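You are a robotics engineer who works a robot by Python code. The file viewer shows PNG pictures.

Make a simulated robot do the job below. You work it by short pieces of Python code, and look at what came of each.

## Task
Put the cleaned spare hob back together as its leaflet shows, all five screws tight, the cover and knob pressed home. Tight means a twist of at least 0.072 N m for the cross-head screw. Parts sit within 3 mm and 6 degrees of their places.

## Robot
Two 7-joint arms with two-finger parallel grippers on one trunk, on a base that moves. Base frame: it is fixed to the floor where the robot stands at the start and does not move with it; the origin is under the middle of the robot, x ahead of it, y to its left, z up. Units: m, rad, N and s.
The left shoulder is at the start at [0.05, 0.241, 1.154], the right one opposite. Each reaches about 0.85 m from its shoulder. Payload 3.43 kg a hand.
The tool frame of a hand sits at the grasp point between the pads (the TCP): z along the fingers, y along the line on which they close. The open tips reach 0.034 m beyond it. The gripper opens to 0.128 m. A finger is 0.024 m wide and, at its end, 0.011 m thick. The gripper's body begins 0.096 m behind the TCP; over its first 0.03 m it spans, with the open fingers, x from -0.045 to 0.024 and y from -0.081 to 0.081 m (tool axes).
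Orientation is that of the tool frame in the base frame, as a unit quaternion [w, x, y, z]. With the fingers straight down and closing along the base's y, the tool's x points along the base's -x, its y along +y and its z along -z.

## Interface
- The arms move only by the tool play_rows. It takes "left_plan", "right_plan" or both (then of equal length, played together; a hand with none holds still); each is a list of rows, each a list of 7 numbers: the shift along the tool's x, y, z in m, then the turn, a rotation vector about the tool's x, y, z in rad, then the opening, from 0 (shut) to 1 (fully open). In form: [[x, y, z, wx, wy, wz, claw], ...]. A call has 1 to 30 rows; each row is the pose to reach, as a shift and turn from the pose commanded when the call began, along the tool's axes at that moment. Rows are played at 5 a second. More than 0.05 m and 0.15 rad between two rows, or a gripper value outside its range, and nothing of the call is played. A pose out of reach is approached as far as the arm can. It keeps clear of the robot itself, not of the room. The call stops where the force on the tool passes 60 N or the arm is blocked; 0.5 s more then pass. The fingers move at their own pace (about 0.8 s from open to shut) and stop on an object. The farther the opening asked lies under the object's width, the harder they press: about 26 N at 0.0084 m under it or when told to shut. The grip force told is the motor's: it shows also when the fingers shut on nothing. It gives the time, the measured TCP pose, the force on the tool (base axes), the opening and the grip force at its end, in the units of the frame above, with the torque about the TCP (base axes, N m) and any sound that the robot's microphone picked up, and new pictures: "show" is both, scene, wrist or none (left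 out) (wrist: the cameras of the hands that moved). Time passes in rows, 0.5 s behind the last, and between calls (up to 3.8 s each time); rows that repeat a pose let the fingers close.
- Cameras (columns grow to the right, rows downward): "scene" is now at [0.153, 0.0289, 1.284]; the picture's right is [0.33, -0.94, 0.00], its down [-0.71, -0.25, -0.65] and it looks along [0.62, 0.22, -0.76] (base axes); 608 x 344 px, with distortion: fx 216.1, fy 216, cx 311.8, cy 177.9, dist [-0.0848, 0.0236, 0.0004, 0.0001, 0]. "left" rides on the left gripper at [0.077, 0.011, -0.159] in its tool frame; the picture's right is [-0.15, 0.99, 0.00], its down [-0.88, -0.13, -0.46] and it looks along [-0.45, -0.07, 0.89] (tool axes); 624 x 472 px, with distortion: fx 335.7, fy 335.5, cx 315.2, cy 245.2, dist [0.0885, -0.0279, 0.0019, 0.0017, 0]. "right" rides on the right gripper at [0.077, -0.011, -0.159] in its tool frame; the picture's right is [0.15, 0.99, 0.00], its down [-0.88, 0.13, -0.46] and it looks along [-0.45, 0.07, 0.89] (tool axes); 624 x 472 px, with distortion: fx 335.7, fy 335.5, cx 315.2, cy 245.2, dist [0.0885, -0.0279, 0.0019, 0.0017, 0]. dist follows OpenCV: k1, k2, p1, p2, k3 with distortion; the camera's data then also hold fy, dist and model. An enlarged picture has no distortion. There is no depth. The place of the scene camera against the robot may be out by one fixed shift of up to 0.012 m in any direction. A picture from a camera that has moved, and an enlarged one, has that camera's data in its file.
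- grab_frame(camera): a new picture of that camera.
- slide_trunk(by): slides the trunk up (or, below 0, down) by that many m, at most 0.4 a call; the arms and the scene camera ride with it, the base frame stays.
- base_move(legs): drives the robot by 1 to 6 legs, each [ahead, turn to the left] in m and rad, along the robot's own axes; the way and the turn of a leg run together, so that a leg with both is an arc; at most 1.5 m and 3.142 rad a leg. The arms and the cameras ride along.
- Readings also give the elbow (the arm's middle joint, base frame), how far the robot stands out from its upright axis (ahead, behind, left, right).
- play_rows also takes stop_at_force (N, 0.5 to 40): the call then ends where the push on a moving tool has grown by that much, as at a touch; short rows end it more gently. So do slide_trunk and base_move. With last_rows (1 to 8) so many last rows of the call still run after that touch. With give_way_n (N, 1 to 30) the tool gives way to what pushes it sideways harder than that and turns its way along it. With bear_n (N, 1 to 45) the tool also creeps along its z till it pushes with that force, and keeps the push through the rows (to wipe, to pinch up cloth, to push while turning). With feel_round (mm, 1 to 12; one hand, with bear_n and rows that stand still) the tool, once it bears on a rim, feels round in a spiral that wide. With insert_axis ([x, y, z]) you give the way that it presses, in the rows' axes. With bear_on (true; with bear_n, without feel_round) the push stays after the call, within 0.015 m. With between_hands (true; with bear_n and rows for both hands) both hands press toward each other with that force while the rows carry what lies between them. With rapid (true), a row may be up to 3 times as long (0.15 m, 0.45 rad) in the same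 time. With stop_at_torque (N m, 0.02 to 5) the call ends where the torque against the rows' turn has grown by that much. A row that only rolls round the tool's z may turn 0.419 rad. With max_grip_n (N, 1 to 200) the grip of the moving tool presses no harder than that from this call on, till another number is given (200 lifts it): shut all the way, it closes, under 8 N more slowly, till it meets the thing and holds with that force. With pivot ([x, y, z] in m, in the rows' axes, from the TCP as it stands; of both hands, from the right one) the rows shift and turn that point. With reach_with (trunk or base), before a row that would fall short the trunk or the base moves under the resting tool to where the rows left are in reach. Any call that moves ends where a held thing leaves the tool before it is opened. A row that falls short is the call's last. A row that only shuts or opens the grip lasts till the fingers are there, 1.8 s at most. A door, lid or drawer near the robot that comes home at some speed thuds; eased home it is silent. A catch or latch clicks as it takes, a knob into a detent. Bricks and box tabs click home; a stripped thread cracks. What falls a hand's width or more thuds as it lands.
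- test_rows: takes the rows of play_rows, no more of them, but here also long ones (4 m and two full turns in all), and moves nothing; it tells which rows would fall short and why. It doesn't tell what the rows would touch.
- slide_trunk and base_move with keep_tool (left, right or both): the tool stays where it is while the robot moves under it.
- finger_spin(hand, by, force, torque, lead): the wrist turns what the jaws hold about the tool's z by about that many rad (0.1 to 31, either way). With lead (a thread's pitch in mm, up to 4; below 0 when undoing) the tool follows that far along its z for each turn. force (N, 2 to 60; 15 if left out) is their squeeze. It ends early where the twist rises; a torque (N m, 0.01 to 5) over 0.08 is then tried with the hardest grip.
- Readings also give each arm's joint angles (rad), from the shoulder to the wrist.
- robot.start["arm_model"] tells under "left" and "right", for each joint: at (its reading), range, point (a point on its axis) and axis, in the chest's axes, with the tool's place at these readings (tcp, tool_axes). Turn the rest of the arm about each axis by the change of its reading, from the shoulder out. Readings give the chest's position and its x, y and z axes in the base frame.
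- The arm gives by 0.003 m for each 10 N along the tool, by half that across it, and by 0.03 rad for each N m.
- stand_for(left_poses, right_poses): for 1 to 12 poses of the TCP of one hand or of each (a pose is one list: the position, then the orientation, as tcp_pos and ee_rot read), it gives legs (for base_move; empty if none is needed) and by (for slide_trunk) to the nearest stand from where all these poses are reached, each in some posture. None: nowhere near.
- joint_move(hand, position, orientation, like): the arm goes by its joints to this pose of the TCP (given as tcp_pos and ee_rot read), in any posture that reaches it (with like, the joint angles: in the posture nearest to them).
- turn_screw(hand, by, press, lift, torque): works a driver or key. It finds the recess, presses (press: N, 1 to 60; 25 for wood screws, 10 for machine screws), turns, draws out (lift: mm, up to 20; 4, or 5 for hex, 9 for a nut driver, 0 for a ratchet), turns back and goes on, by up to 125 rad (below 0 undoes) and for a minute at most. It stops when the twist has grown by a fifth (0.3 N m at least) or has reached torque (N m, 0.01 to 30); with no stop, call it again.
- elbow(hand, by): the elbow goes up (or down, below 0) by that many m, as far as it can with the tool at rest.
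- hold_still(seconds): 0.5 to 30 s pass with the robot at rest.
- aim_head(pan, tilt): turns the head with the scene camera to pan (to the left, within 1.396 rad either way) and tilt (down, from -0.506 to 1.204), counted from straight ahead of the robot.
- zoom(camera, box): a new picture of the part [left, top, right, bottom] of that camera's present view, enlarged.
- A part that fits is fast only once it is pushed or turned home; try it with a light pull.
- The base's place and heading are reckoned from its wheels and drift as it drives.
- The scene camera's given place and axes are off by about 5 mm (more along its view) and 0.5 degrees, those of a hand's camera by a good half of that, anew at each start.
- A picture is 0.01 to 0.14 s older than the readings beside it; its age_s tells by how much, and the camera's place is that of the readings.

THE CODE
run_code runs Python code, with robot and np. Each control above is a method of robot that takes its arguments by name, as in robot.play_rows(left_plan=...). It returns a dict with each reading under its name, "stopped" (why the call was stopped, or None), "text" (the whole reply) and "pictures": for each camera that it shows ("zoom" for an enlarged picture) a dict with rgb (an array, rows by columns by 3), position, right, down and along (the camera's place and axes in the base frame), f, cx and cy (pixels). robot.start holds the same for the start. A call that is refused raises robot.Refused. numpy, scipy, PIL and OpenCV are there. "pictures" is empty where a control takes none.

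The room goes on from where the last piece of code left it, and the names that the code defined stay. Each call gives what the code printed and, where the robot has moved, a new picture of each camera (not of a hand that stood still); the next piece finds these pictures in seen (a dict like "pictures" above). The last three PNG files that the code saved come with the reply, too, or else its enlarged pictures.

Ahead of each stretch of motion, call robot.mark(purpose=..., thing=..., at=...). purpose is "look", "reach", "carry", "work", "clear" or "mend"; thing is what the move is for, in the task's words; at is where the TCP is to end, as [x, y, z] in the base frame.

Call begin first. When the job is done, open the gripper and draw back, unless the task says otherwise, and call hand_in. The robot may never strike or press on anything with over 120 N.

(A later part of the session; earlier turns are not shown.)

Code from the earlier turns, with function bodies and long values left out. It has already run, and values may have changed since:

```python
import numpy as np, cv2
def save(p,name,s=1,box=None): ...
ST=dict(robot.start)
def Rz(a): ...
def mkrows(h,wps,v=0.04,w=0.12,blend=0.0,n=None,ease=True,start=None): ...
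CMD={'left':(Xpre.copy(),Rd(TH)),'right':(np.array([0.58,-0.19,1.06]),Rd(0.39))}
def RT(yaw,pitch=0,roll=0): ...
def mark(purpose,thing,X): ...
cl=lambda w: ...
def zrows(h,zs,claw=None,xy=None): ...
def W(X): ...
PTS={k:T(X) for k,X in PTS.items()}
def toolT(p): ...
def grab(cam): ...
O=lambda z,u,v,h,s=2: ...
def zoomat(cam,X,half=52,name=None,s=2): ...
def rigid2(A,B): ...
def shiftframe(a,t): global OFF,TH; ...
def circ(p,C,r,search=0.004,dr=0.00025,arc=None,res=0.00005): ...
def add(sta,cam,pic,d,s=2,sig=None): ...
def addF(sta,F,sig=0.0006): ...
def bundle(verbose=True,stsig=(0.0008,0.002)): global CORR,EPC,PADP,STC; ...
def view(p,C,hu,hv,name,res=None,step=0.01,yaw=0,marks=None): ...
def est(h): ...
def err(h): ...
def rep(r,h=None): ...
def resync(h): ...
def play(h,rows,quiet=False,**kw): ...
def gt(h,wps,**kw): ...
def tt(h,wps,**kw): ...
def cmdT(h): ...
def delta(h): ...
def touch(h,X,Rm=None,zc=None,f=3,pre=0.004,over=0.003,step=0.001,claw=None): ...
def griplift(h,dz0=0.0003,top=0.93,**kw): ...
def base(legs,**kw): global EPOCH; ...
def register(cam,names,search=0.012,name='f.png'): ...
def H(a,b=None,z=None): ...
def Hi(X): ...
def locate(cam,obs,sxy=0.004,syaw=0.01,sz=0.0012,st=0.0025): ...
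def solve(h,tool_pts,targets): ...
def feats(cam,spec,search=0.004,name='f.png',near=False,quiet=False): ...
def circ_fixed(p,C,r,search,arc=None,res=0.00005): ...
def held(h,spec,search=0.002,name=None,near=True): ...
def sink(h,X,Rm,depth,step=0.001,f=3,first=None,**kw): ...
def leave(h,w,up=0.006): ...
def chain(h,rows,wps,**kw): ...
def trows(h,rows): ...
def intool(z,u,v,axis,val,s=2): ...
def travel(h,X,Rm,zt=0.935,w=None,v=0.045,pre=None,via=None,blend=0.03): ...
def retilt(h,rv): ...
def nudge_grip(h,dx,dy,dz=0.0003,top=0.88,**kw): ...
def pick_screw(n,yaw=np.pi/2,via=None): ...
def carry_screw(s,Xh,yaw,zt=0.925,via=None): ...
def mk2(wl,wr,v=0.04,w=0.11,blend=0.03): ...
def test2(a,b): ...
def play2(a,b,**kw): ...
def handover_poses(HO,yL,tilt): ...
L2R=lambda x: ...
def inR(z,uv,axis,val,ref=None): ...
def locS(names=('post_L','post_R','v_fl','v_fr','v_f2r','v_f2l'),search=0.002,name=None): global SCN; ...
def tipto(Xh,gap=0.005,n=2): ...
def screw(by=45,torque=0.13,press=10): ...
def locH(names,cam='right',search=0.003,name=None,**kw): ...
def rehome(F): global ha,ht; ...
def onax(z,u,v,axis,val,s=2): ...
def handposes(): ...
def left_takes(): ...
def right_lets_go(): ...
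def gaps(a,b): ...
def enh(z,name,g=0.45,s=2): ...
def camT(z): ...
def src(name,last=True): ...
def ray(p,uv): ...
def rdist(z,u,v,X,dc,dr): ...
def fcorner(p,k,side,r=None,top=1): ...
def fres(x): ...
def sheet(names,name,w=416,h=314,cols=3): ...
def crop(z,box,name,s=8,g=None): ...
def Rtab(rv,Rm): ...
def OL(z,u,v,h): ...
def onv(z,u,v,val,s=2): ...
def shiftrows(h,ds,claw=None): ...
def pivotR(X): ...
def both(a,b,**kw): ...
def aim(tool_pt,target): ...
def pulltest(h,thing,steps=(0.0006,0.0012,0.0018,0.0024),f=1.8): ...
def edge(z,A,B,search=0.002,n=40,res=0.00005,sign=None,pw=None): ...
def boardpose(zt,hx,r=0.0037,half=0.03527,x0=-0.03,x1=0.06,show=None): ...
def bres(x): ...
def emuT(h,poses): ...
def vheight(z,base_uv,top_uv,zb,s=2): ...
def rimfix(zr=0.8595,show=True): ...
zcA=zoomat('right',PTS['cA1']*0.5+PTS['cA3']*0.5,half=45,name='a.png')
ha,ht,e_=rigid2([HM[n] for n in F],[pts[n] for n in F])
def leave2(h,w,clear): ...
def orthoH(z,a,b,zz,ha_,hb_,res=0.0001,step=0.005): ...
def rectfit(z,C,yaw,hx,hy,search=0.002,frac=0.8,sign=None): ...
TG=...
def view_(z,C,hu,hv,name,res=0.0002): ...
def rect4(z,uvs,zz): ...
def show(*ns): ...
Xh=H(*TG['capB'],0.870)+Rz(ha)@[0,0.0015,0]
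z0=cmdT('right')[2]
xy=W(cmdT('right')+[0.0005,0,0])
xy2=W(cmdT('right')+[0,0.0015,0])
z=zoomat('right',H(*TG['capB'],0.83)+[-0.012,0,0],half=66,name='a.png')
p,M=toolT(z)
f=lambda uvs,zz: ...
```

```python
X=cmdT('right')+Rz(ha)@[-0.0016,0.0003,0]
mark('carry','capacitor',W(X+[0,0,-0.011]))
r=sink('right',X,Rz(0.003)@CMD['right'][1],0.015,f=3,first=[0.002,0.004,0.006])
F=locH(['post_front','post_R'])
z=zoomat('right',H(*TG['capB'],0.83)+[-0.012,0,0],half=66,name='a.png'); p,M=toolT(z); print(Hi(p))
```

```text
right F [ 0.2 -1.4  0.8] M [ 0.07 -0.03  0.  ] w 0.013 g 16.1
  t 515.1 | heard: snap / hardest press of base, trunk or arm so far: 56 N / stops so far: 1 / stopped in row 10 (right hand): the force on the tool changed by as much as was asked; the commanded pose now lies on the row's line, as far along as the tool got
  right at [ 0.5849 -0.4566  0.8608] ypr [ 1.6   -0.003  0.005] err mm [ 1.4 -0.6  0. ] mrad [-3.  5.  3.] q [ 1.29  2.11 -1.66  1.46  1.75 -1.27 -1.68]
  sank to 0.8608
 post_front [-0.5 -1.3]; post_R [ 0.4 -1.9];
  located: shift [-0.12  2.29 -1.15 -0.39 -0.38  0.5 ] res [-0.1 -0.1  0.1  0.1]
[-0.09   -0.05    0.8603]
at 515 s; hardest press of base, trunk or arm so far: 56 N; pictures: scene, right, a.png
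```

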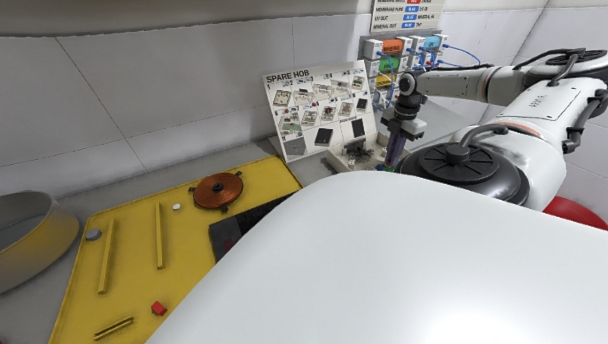

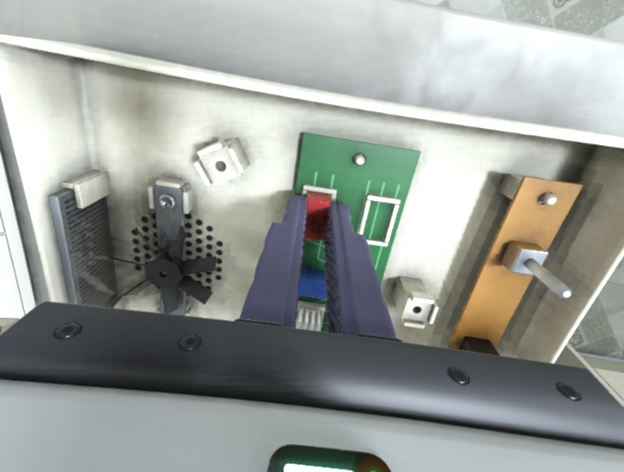

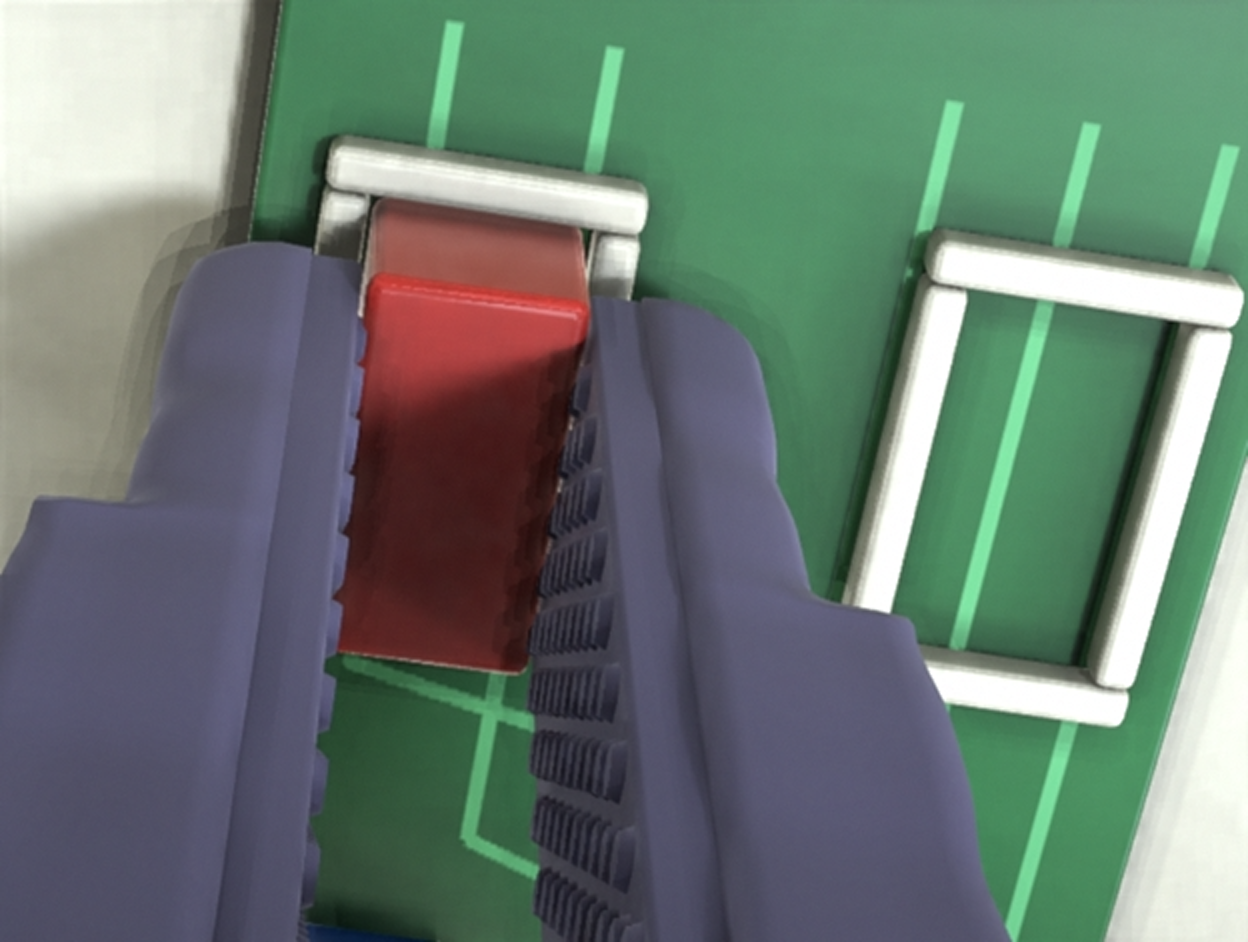

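```python
r=pulltest('right','capacitor',steps=(0.0006,0.0012,0.0018,0.0024),f=2.5)
show('upd','rep')
zc=zoomat('scene',[0.47,0.267,0.82],half=22,name='a.png')
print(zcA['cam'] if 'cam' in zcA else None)
```

```text
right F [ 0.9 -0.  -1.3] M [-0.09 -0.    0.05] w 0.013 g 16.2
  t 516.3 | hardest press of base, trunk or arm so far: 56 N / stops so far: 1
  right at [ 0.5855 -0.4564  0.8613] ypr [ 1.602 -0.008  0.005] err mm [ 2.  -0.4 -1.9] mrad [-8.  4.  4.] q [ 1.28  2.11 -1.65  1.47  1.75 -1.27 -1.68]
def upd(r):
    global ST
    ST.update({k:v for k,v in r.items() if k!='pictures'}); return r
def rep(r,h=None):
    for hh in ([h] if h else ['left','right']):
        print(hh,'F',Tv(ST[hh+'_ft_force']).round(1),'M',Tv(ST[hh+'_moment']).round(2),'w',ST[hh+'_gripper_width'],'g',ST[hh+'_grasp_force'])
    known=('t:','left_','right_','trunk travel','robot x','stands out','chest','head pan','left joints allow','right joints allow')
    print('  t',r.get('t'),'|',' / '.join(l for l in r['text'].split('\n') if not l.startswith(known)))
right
at 516 s; hardest press of base, trunk or arm so far: 56 N; pictures: scene, a.png
```

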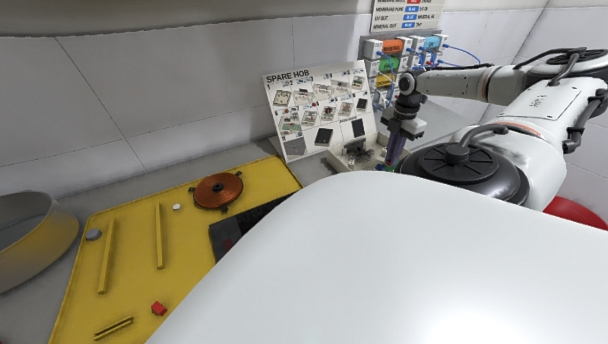

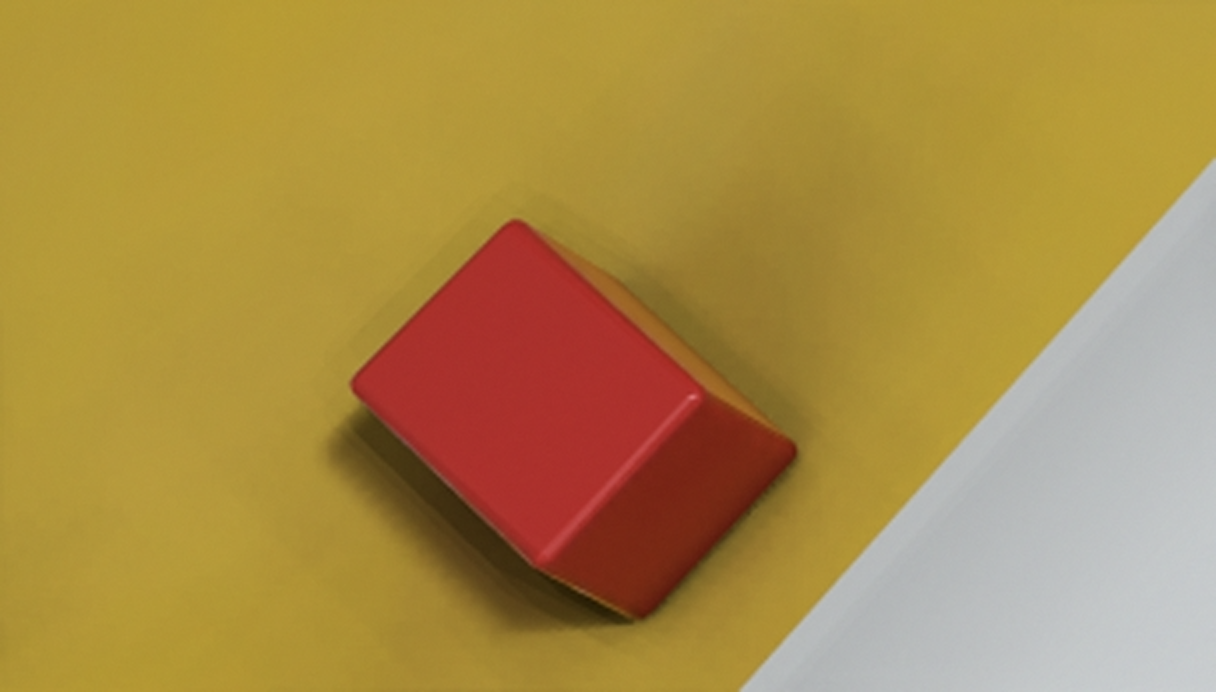

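```python
CA=np.array([0.470,0.2675,0.8208]); print(O(zc,528,393,0.8208))
pre=leave2('right',0.021,0.03)
mark('clear','capacitor',W(cmdT('right')+[0,0,0.03]))
r=play('right',pre,quiet=True)
zs=zoomat('right',H(*TG['capB'],0.83),half=70); 
mark('reach','capacitor',W([CA[0],CA[1],0.846]))
travel('right',[CA[0],CA[1],0.868],RT(0.588),zt=0.93,w=0.026)
z=zoomat('right',CA,half=60,name='a.png'); save(zs,'b.png',1)
```

```text
[0.4689 0.2724 0.8208]
19 rows: every row is in reach
right F [-0.1 -0.1  0.1] M [-0.02  0.03  0.01] w 0.0254 g 0.1
  t 522.3 | hardest press of base, trunk or arm so far: 56 N / stops so far: 1
  right at [0.4707 0.268  0.8669] ypr [ 0.588 -0.004 -0.002] err mm [ 0.7  0.5 -1.1] mrad [-4.  2. -0.] q [ 1.33  0.37 -1.41  1.7   1.36 -1.67  1.31]
at 522 s; hardest press of base, trunk or arm so far: 56 N; pictures: scene, right, a.png, b.png
```

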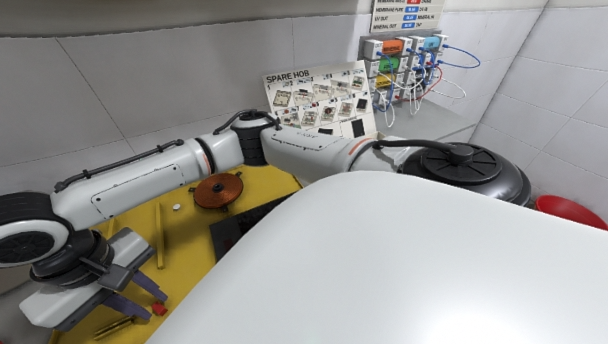

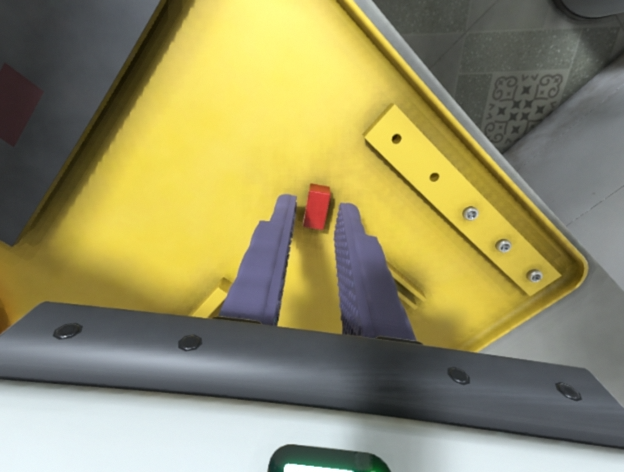

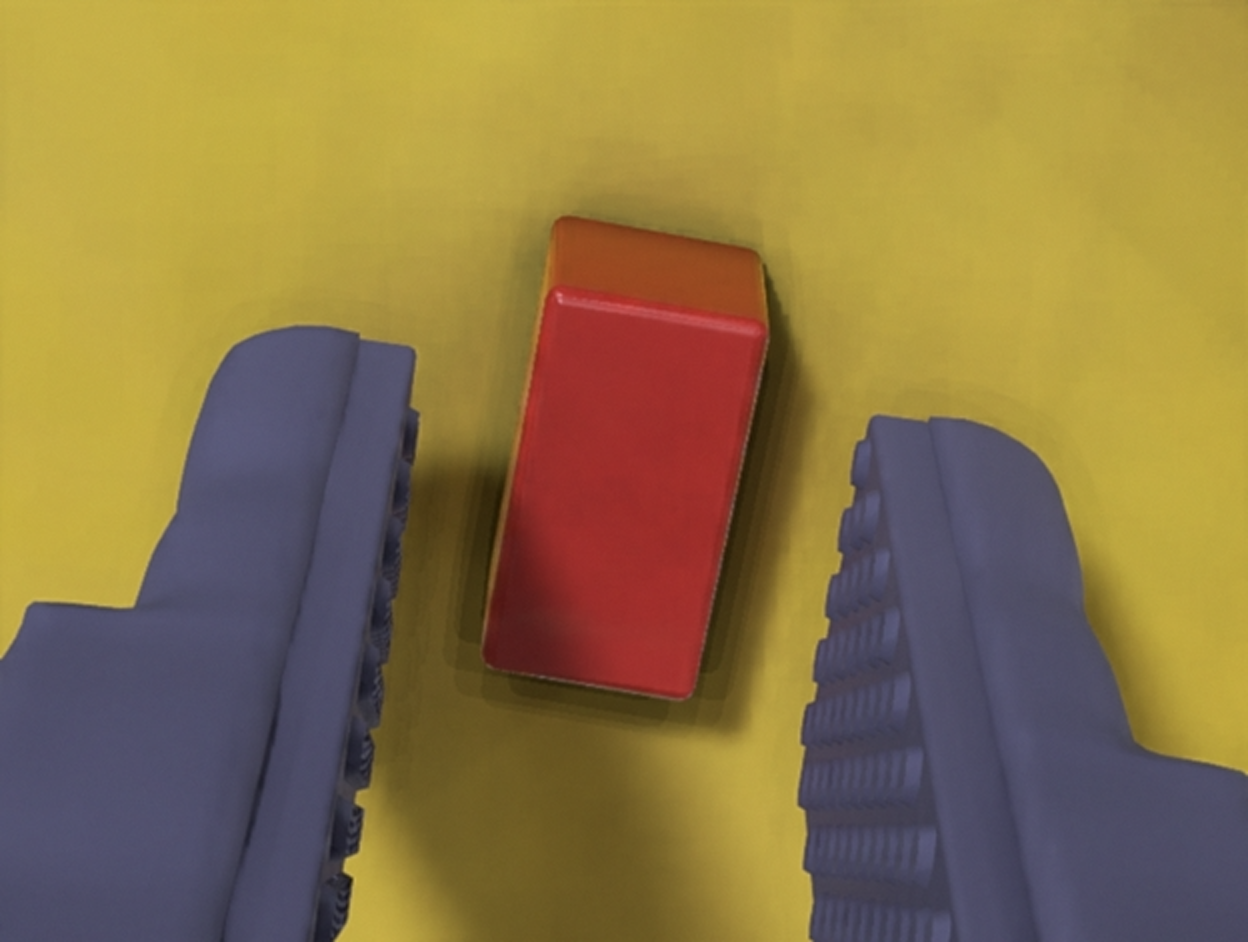

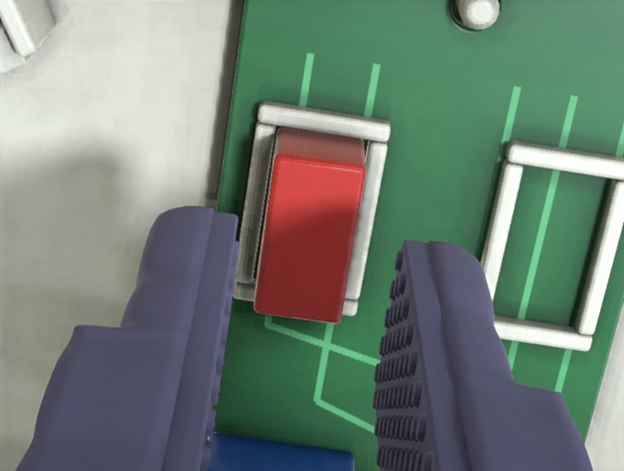

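```python
Fs=feats('right',{n:0.00285 for n in('sc3','sc4','sc5')},search=0.004,name='f.png')
C,yw,L,Wd=rect4(z,[(548,284),(482,667),(692,702),(771,321)],0.8208); print(C,yw,L,Wd)
dl,dy=delta('right'); print(dl,dy)
Xg=np.array([C[0]-dl[0],C[1]-dl[1],0.8462-dl[2]]); Rm=RT(yw-dy)
r=sink('right',[Xg[0],Xg[1],cmdT('right')[2]],Rm,cmdT('right')[2]-Xg[2],f=3,first=list(np.linspace(0.004,cmdT('right')[2]-Xg[2],5)))
assert not r['stopped']
Xh=H(-0.1303,-0.0515,0.870)+[-0.001,0,0]
mark('carry','capacitor',W(Xh+[0,0,-0.010]))
z0=cmdT('right')[2]
r=play('right',zrows('right',[z0],claw=0.0)+zrows('right',[z0+0.002,z0+0.008,z0+0.022],claw=0.0),max_grip_n=18)
assert 0.011<ST['right_gripper_width']<0.015
travel('right',Xh,RT(np.pi/2+ha),zt=0.93)
F=locH(['post_front','post_R'])
z=zoomat('right',H(*TG['capF'],0.83)+[0.012,0,0],half=66,name='a.png'); p,M=toolT(z); print(Hi(p))
```

```text
sc3        [0.4063 0.3451 0.8206] d=[2.03 1.5 ] r=2.84 q=8.7
  sc4        [0.406  0.3806 0.8201] d=[2.04 1.88] r=2.83 q=8.9
  sc5        [0.4059 0.4158 0.8205] d=[2.05 2.02] r=2.88 q=9.4
[0.4715 0.2687 0.8208] 0.5609312675022073 0.02605104449111731 0.013859459037556308
[ 0.0015  0.0008 -0.0007] -0.0003433211466495889
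right F [-1.  -0.3  0.6] M [-0.02  0.01 -0.03] w 0.0254 g 0.0
  t 523.7 | hardest press of base, trunk or arm so far: 56 N / stops so far: 1
  right at [0.4705 0.2678 0.8456] ypr [ 0.565 -0.002 -0.001] err mm [ 0.6 -0.1 -1.3] mrad [-2.  1.  3.] q [ 1.29  0.37 -1.43  1.69  1.32 -1.64  1.33]
  sank to 0.8469
right F [-0.9 -0.1  0.5] M [ 0.01 -0.01 -0.04] w 0.0133 g 14.3
  t 525.9 | hardest press of base, trunk or arm so far: 56 N / stops so far: 1
  right at [0.47   0.2687 0.8664] ypr [ 0.566 -0.    -0.001] err mm [ 0.   0.8 -2.5] mrad [-1. -0.  5.] q [ 1.32  0.37 -1.4   1.7   1.35 -1.68  1.34]
20 rows: every row is in reach
right F [ 0.7 -1.1  0.2] M [ 0.01  0.03 -0.01] w 0.0133 g 14.3
  t 530.3 | hardest press of base, trunk or arm so far: 56 N / stops so far: 1
  right at [ 0.5447 -0.4599  0.8696] ypr [1.598 0.002 0.004] err mm [ 1.4 -1.7 -0.4] mrad [1. 4. 3.] q [ 1.41  2.25 -1.68  1.58  1.67 -1.34 -1.68]
 post_front [5.  4.9] DROP; post_R [-0.4 -2.1];
  located: shift [ 0.41  1.94  0.07  0.16 -0.05  0.84] res [-0.  0.]
Traceback (most recent call last):
  File "code209", line 13, in <module>
    F=locH(['post_front','post_R'])
  File "code96", line 14, in locH
    res=[np.linalg.norm(onz(fixup(F[n][0]),F[n][1],H(n)[2])-H(n)) for n in F]; assert len(F)>=2 and max(res)<0.0008,res
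                                                                                      ^^^^^^^^^^^^^^^^^^^^^^^^^^^^^
AssertionError: [np.float64(3.196894574484789e-06)]
at 530 s; hardest press of base, trunk or arm so far: 56 N; pictures: scene, right, f.png
```

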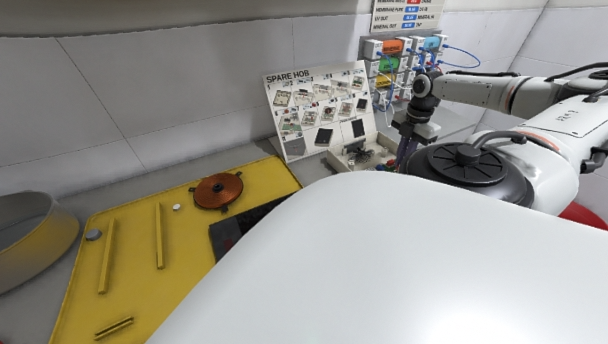

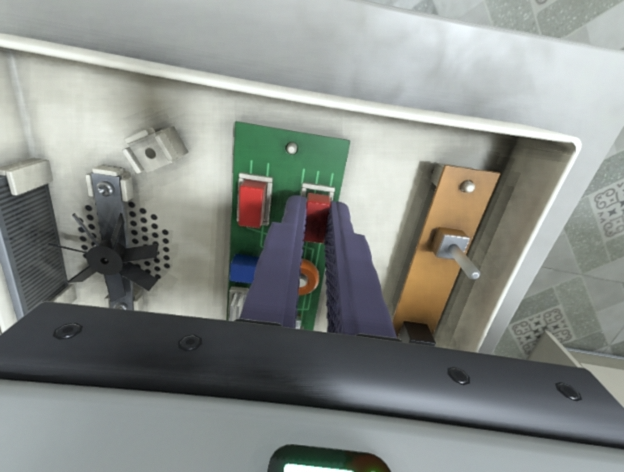

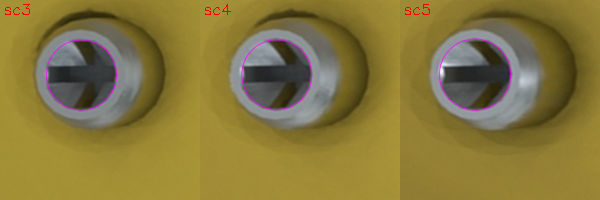

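```python
for n in Fs: PTS[n]=np.array([Fs[n][2][0]-0.0008,Fs[n][2][1]-0.0004,0.8205])
z=zoomat('right',H(*TG['capF'],0.83)+[0.012,0,0],half=66,name='a.png'); p,M=toolT(z); print(Hi(p))
```

```text
[-0.1303 -0.0519  0.8701]
at 530 s; hardest press of base, trunk or arm so far: 56 N; pictures: a.png
```

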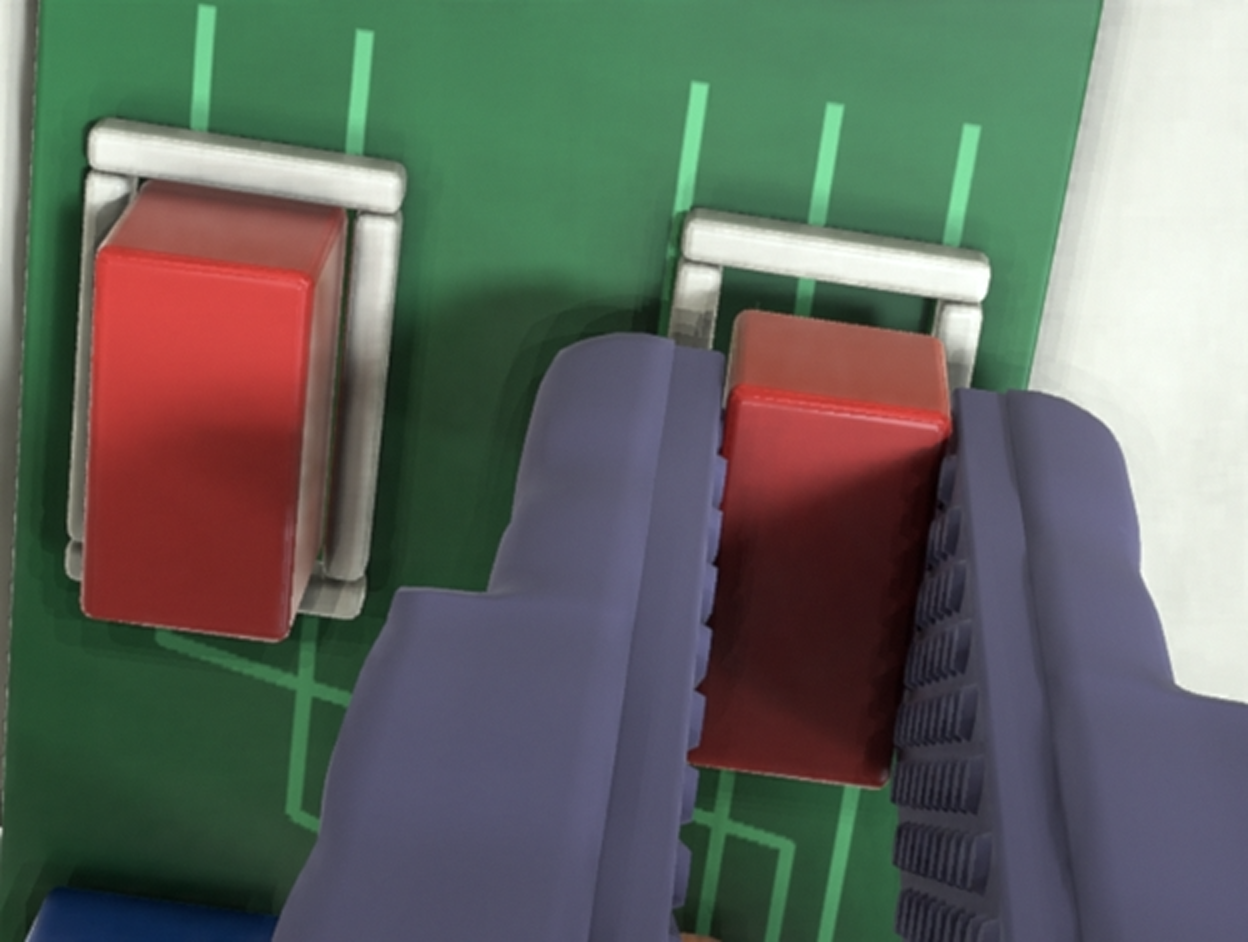

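```python
fr=np.array([Hi(O(z,*uv,0.8213)) for uv in [(720,268),(944,300)]]); cb=np.array([Hi(O(z,*uv,0.8293)) for uv in [(737,307),(944,337)]])
print(fr*1000,cb*1000, f([(731,383),(951,414),(887,789)],0.8453))
d=fr.mean(0)+[0,0.0005,0]-cb.mean(0); d[2]=0; print(d*1000)
assert np.abs(d).max()<0.002
X=cmdT('right')+Rz(ha)@d
mark('carry','capacitor',W(X+[0,0,-0.010]))
r=sink('right',X,None,0.015,f=3,first=[0.002,0.004,0.006])
z=zoomat('right',H(*TG['capF'],0.83)+[0.012,0,0],half=66,name='a.png'); p,M=toolT(z); print(Hi(p))
```

```text
[[-122.1123  -64.5366  821.3   ]
 [-137.5501  -64.6384  821.3   ]] [[-123.4552  -64.6067  829.3   ]
 [-137.2619  -64.6582  829.3   ]] [[-123.4, -65.01], [-137.05, -65.09], [-137.38, -39.0]]
[0.5274 0.5449 0.    ]
right F [-0.5  0.   0.7] M [-0.17 -0.    0.  ] w 0.0133 g 14.4
  t 532.8 | heard: snap / hardest press of base, trunk or arm so far: 56 N / stops so far: 1 / stopped in row 10 (right hand): the force on the tool changed by as much as was asked; the commanded pose now lies on the row's line, as far along as the tool got
  right at [ 0.5456 -0.4589  0.8582] ypr [ 1.597 -0.004  0.002] err mm [ 1.8 -1.3  0. ] mrad [-4.  2.  3.] q [ 1.45  2.24 -1.72  1.58  1.64 -1.33 -1.67]
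  sank to 0.8582
[-0.1291 -0.0531  0.8581]
at 533 s; hardest press of base, trunk or arm so far: 56 N; pictures: scene, right, a.png
```

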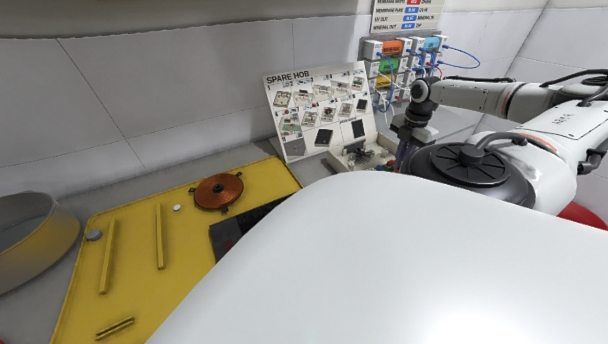

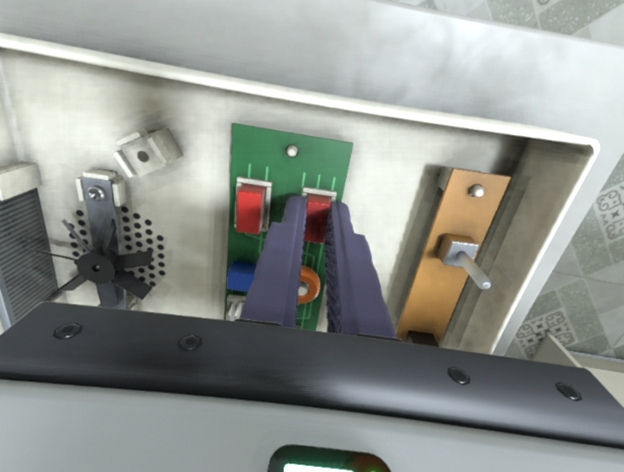

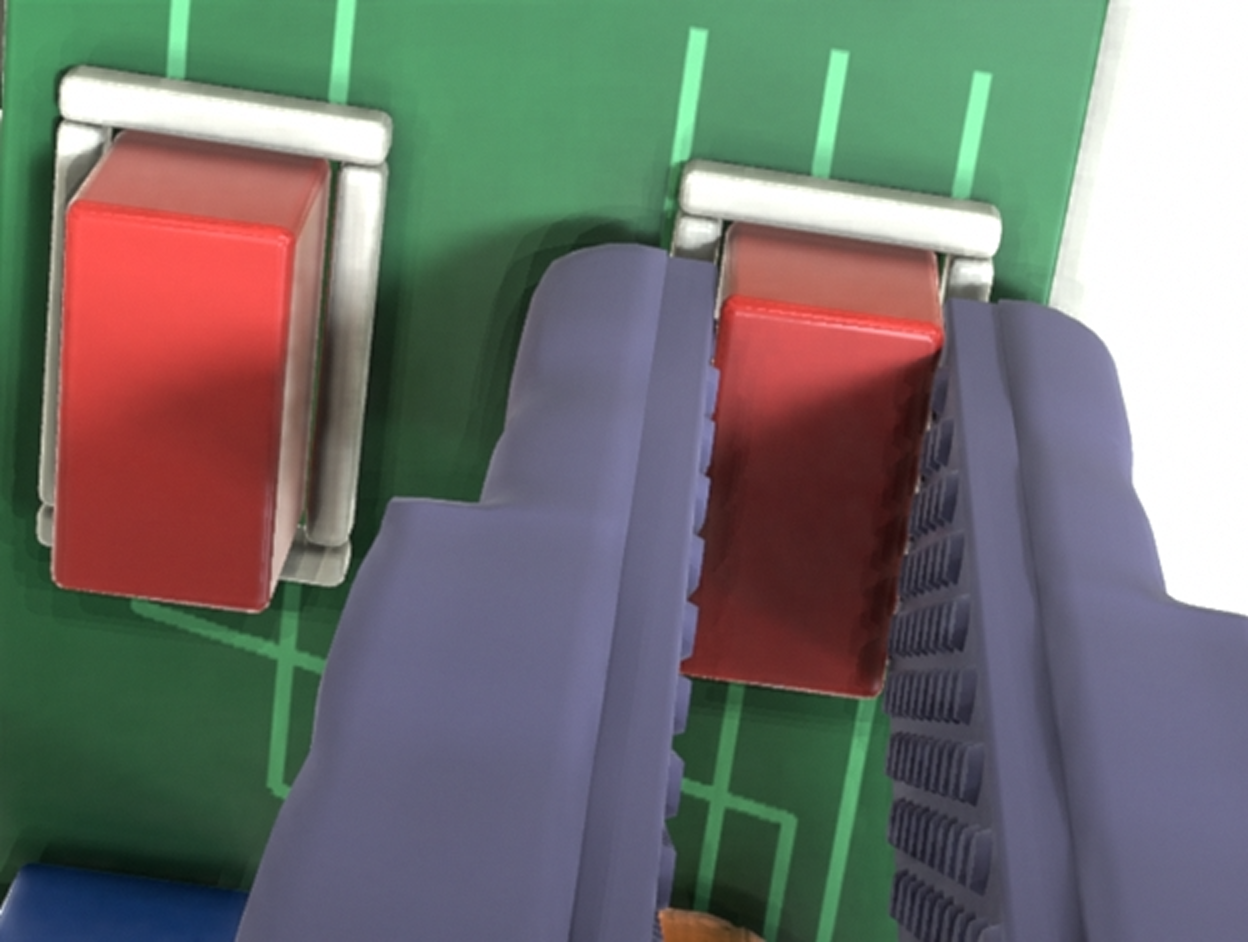

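```python
r=pulltest('right','capacitor',steps=(0.0007,0.0014,0.0021,0.0028),f=2.5)
mark('clear','capacitor',W(cmdT('right')+[0,0,0.025]))
pre=leave2('right',0.021,0.025)
r=play('right',pre,quiet=True)
zs=zoomat('right',H(*TG['capF'],0.83)+[0.012,0,0],half=80); save(zs,'b.png',1)
Xp=H(-0.096,0.049,0.874)
mark('reach','heat sink',W(Xp))
r=gt('right',[(H(-0.100,0.035,0.886),None,0.002),(Xp,None,0.002)],v=0.03,blend=0.02,start=CMD['right']) if False else play('right',mkrows('right',[(W(H(-0.100,0.035,0.886)),None,cl(0.002)),(W(Xp),None,None)],v=0.03,blend=0.012,start=CMD['right']))
mark('work','heat sink',W(Xp+[0,0,-0.006]))
r=sink('right',cmdT('right'),None,0.012,f=10,first=[0.002,0.0035])
z=grab('right'); save(z,'a.png',2)
```

```text
right F [-0.9 -0.  -0.7] M [-0.17 -0.   -0.02] w 0.0133 g 14.1
  t 534.1 | hardest press of base, trunk or arm so far: 56 N / stops so far: 1 / stopped in row 4 (right hand): the force on the tool changed by as much as was asked; the commanded pose now lies on the row's line, as far along as the tool got
  right at [ 0.5456 -0.4589  0.8584] ypr [ 1.597 -0.002  0.003] err mm [ 1.8 -1.3  0. ] mrad [-2.  3.  2.] q [ 1.45  2.24 -1.72  1.58  1.65 -1.33 -1.67]
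right F [0.  0.  0.5] M [0.   0.01 0.02] w 0.0 g 20.6
  t 537.0 | hardest press of base, trunk or arm so far: 56 N / stops so far: 1
  right at [ 0.5772 -0.357   0.8743] ypr [ 1.597 -0.002 -0.001] err mm [ 1.  -0.2  0.3] mrad [-2. -1.  3.] q [ 1.42  2.14 -1.64  1.82  1.6  -1.36 -1.33]
right F [-0.6 -0.3  2.9] M [-0.    0.02  0.  ] w 0.0 g 20.2
  t 539.4 | hardest press of base, trunk or arm so far: 56 N / stops so far: 1 / stopped in row 10 (right hand): the force on the tool changed by as much as was asked; the commanded pose now lies on the row's line, as far along as the tool got
  right at [ 0.5774 -0.358   0.8695] ypr [ 1.597 -0.    -0.002] err mm [ 1.2 -1.2  0. ] mrad [-0. -2.  2.] q [ 1.42  2.14 -1.66  1.81  1.6  -1.34 -1.33]
  sank to 0.8695
at 539 s; hardest press of base, trunk or arm so far: 56 N; pictures: scene, right, b.png, a.png
```

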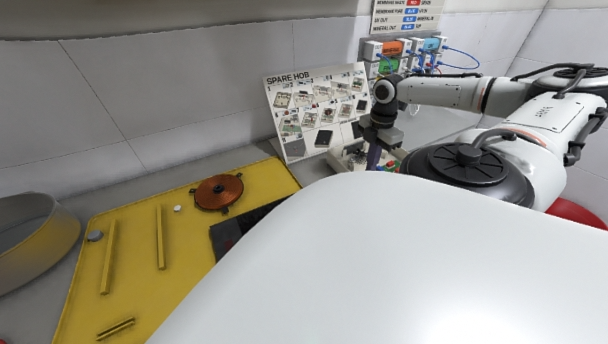

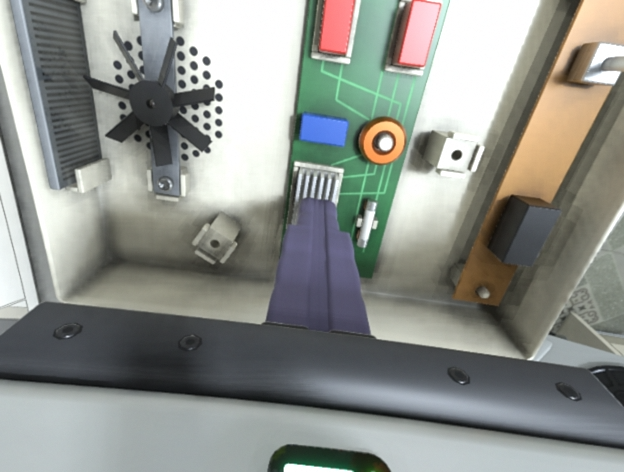

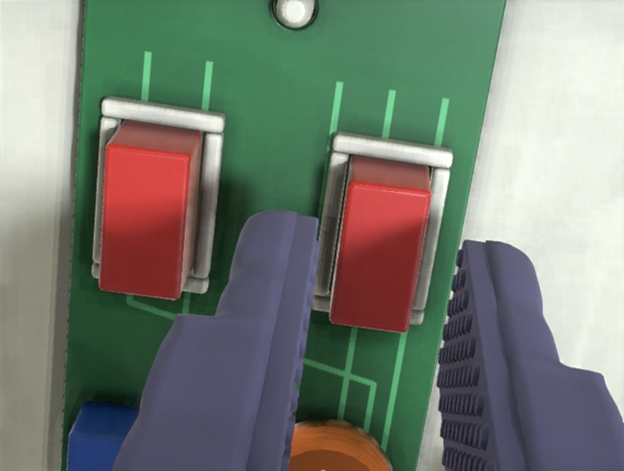

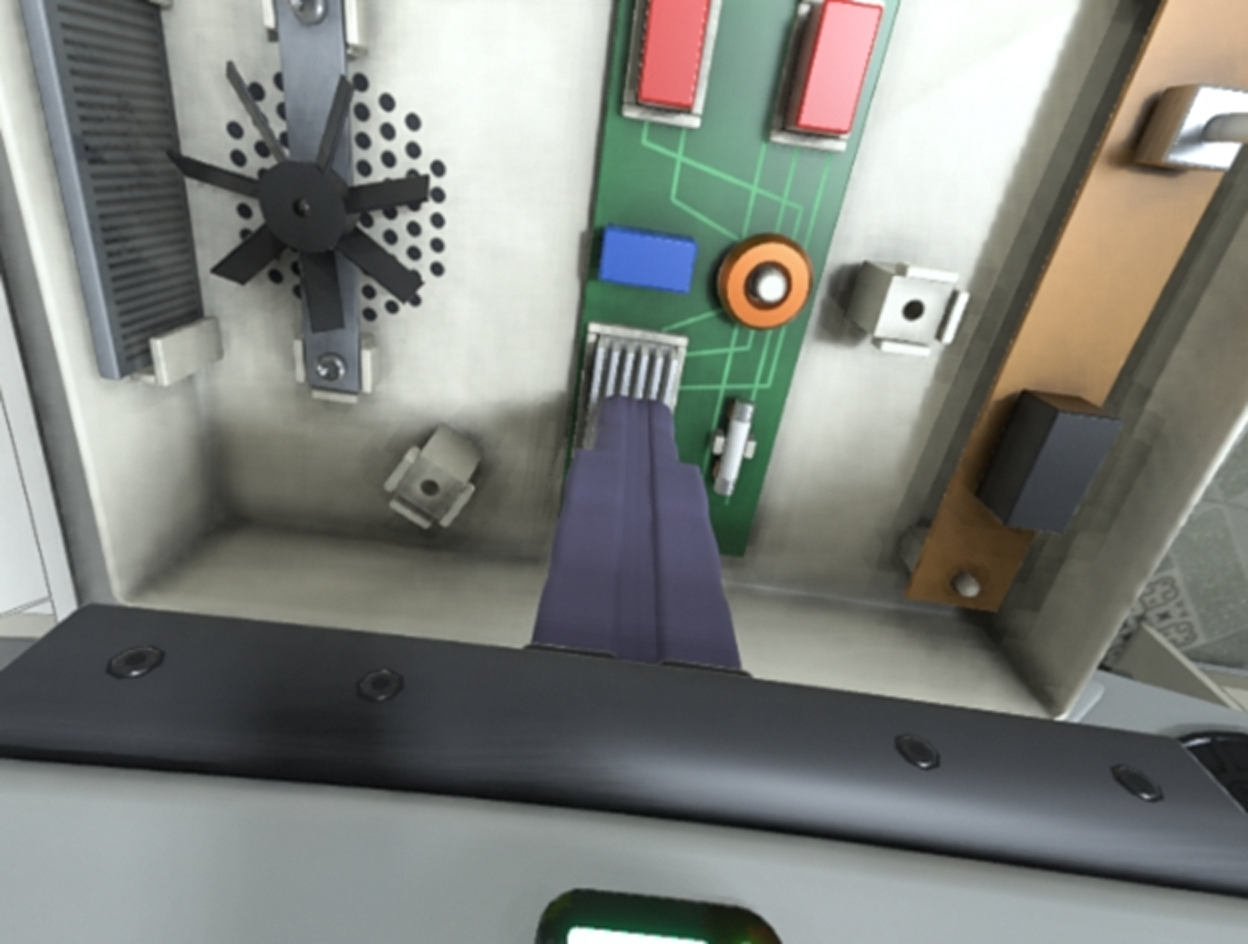

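```python
zt_=zoomat('right',H(*TG['post'],0.828),half=40,name='b.png',s=1)
HUB=np.array([0.7475,0.084,0.833])
mark('reach','coil',W([HUB[0],HUB[1],0.857]))
z0=cmdT('right')[2]
travel('right',[HUB[0],HUB[1],0.882],RT(0.0),zt=0.925,w=0.05,pre=zrows('right',[z0+0.005,z0+0.02]))
z=zoomat('right',HUB,half=70,name='a.png')
```

```text
18 rows: every row is in reach
right F [-0.8  0.2  0.8] M [-0.02 -0.    0.02] w 0.0501 g 0.0
  t 543.8 | hardest press of base, trunk or arm so far: 56 N / stops so far: 1
  right at [0.7479 0.0832 0.8807] ypr [ 0.001 -0.004  0.002] err mm [ 0.4 -0.8 -1.3] mrad [2. 4. 1.] q [ 1.4   0.81 -1.38  1.2   1.44 -1.58  0.97]
at 544 s; hardest press of base, trunk or arm so far: 56 N; pictures: scene, right, b.png, a.png
```

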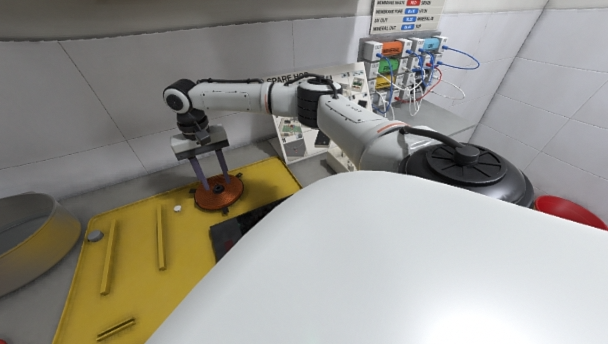

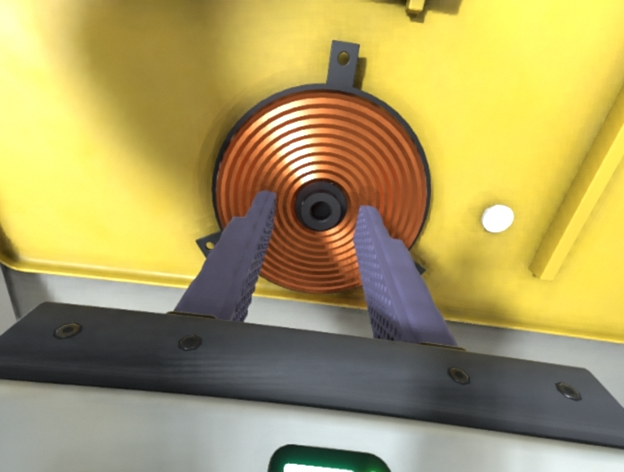

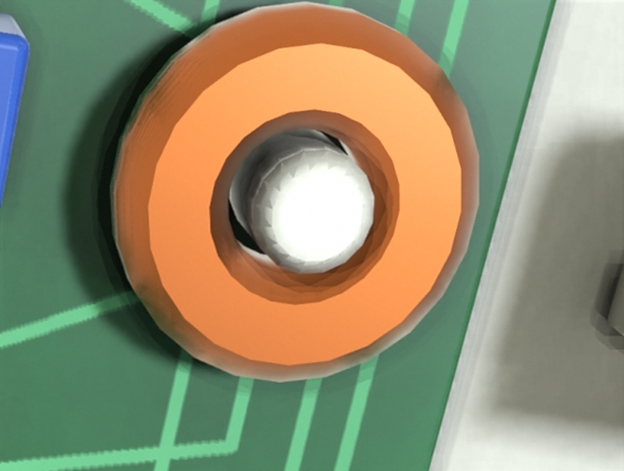

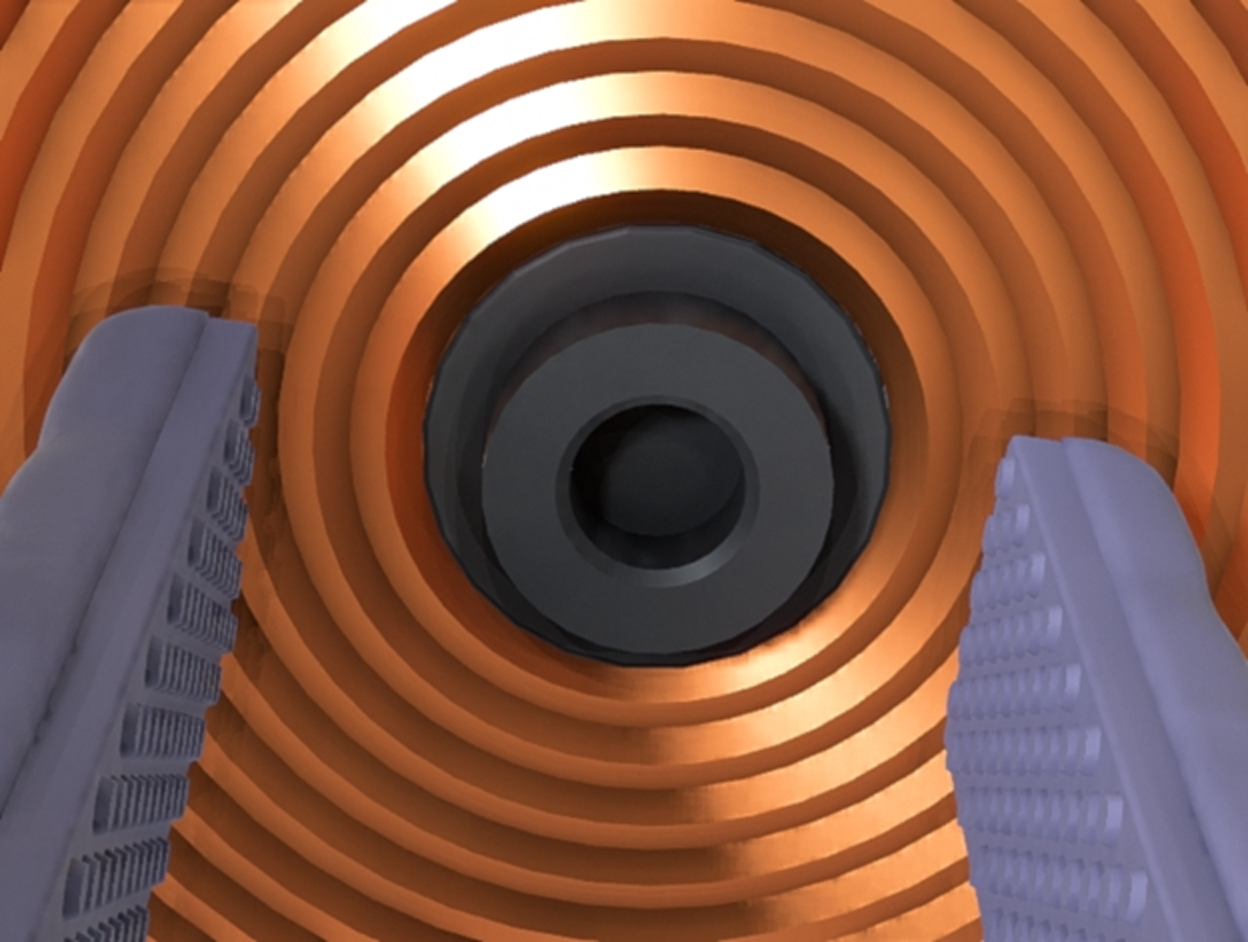

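```python
Fh=feats('right',{'hub':(HUB,0.013),'hole':(HUB,0.0075),'tabF':0.0033,'tabR':0.0033,'cap':(np.array([0.742,0.210,0.8146]),0.010)},search=0.004,name='f.png')
dl,dy=delta('right'); print(dl,dy)
```

```text
hub        [0.7489 0.0866 0.833 ] d=[1.42 2.64] r=13.06 q=7.4
  hole       [0.7491 0.087  0.833 ] d=[1.63 3.01] r=7.23 q=4.6
  tabF       [0.6606 0.0858 0.8192] d=[2.24 2.35] r=3.31 q=7.9
  tabR       [0.7937 0.0106 0.8192] d=[3.12 4.18] r=3.37 q=5.5
  cap        [0.743  0.2132 0.8146] d=[1.03 3.24] r=9.96 q=9.5
[ 0.0002 -0.0009 -0.0008] 0.001607844690394722
at 544 s; hardest press of base, trunk or arm so far: 56 N; pictures: f.png
```

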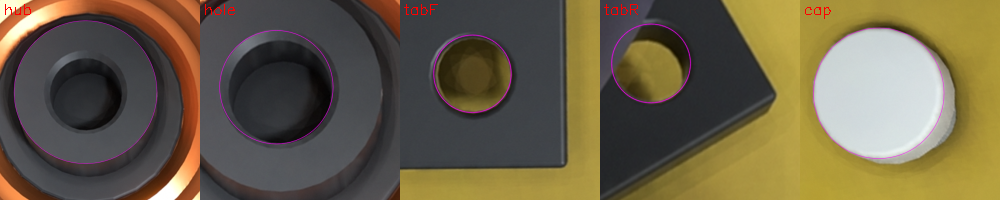

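```python
Xc=Fh['hub'][2]; CAP=Fh['cap'][2].copy()
X=np.array([Xc[0]-dl[0],Xc[1]-dl[1],cmdT('right')[2]])
p0,R0=CMD['right']
ds=[0.004,0.008,0.012]+list(np.arange(0.014,0.030,0.001))
rows=[[float(a) for a in R0.T@(W(X+[0,0,-d])-p0)]+[0,0,0,cl(0.036)] for d in ds]
r=play('right',rows,stop_at_force=3)
z=zoomat('right',Xc,half=70,name='a.png'); p,M=toolT(z); print(p)
```

```text
right F [0.5 0.7 0.4] M [-0.02  0.01 -0.04] w 0.0363 g 0.1
  t 547.3 | hardest press of base, trunk or arm so far: 56 N / stops so far: 1 / stopped in row 15 (right hand): the force on the tool changed by as much as was asked; the commanded pose now lies on the row's line, as far along as the tool got
  right at [0.7489 0.0883 0.859 ] ypr [ 0.001 -0.003  0.001] err mm [0.2 0.7 0. ] mrad [1. 3. 1.] q [ 1.36  0.79 -1.38  1.16  1.42 -1.54  0.96]
[0.7495 0.0877 0.8597]
at 547 s; hardest press of base, trunk or arm so far: 56 N; pictures: scene, right, a.png
```

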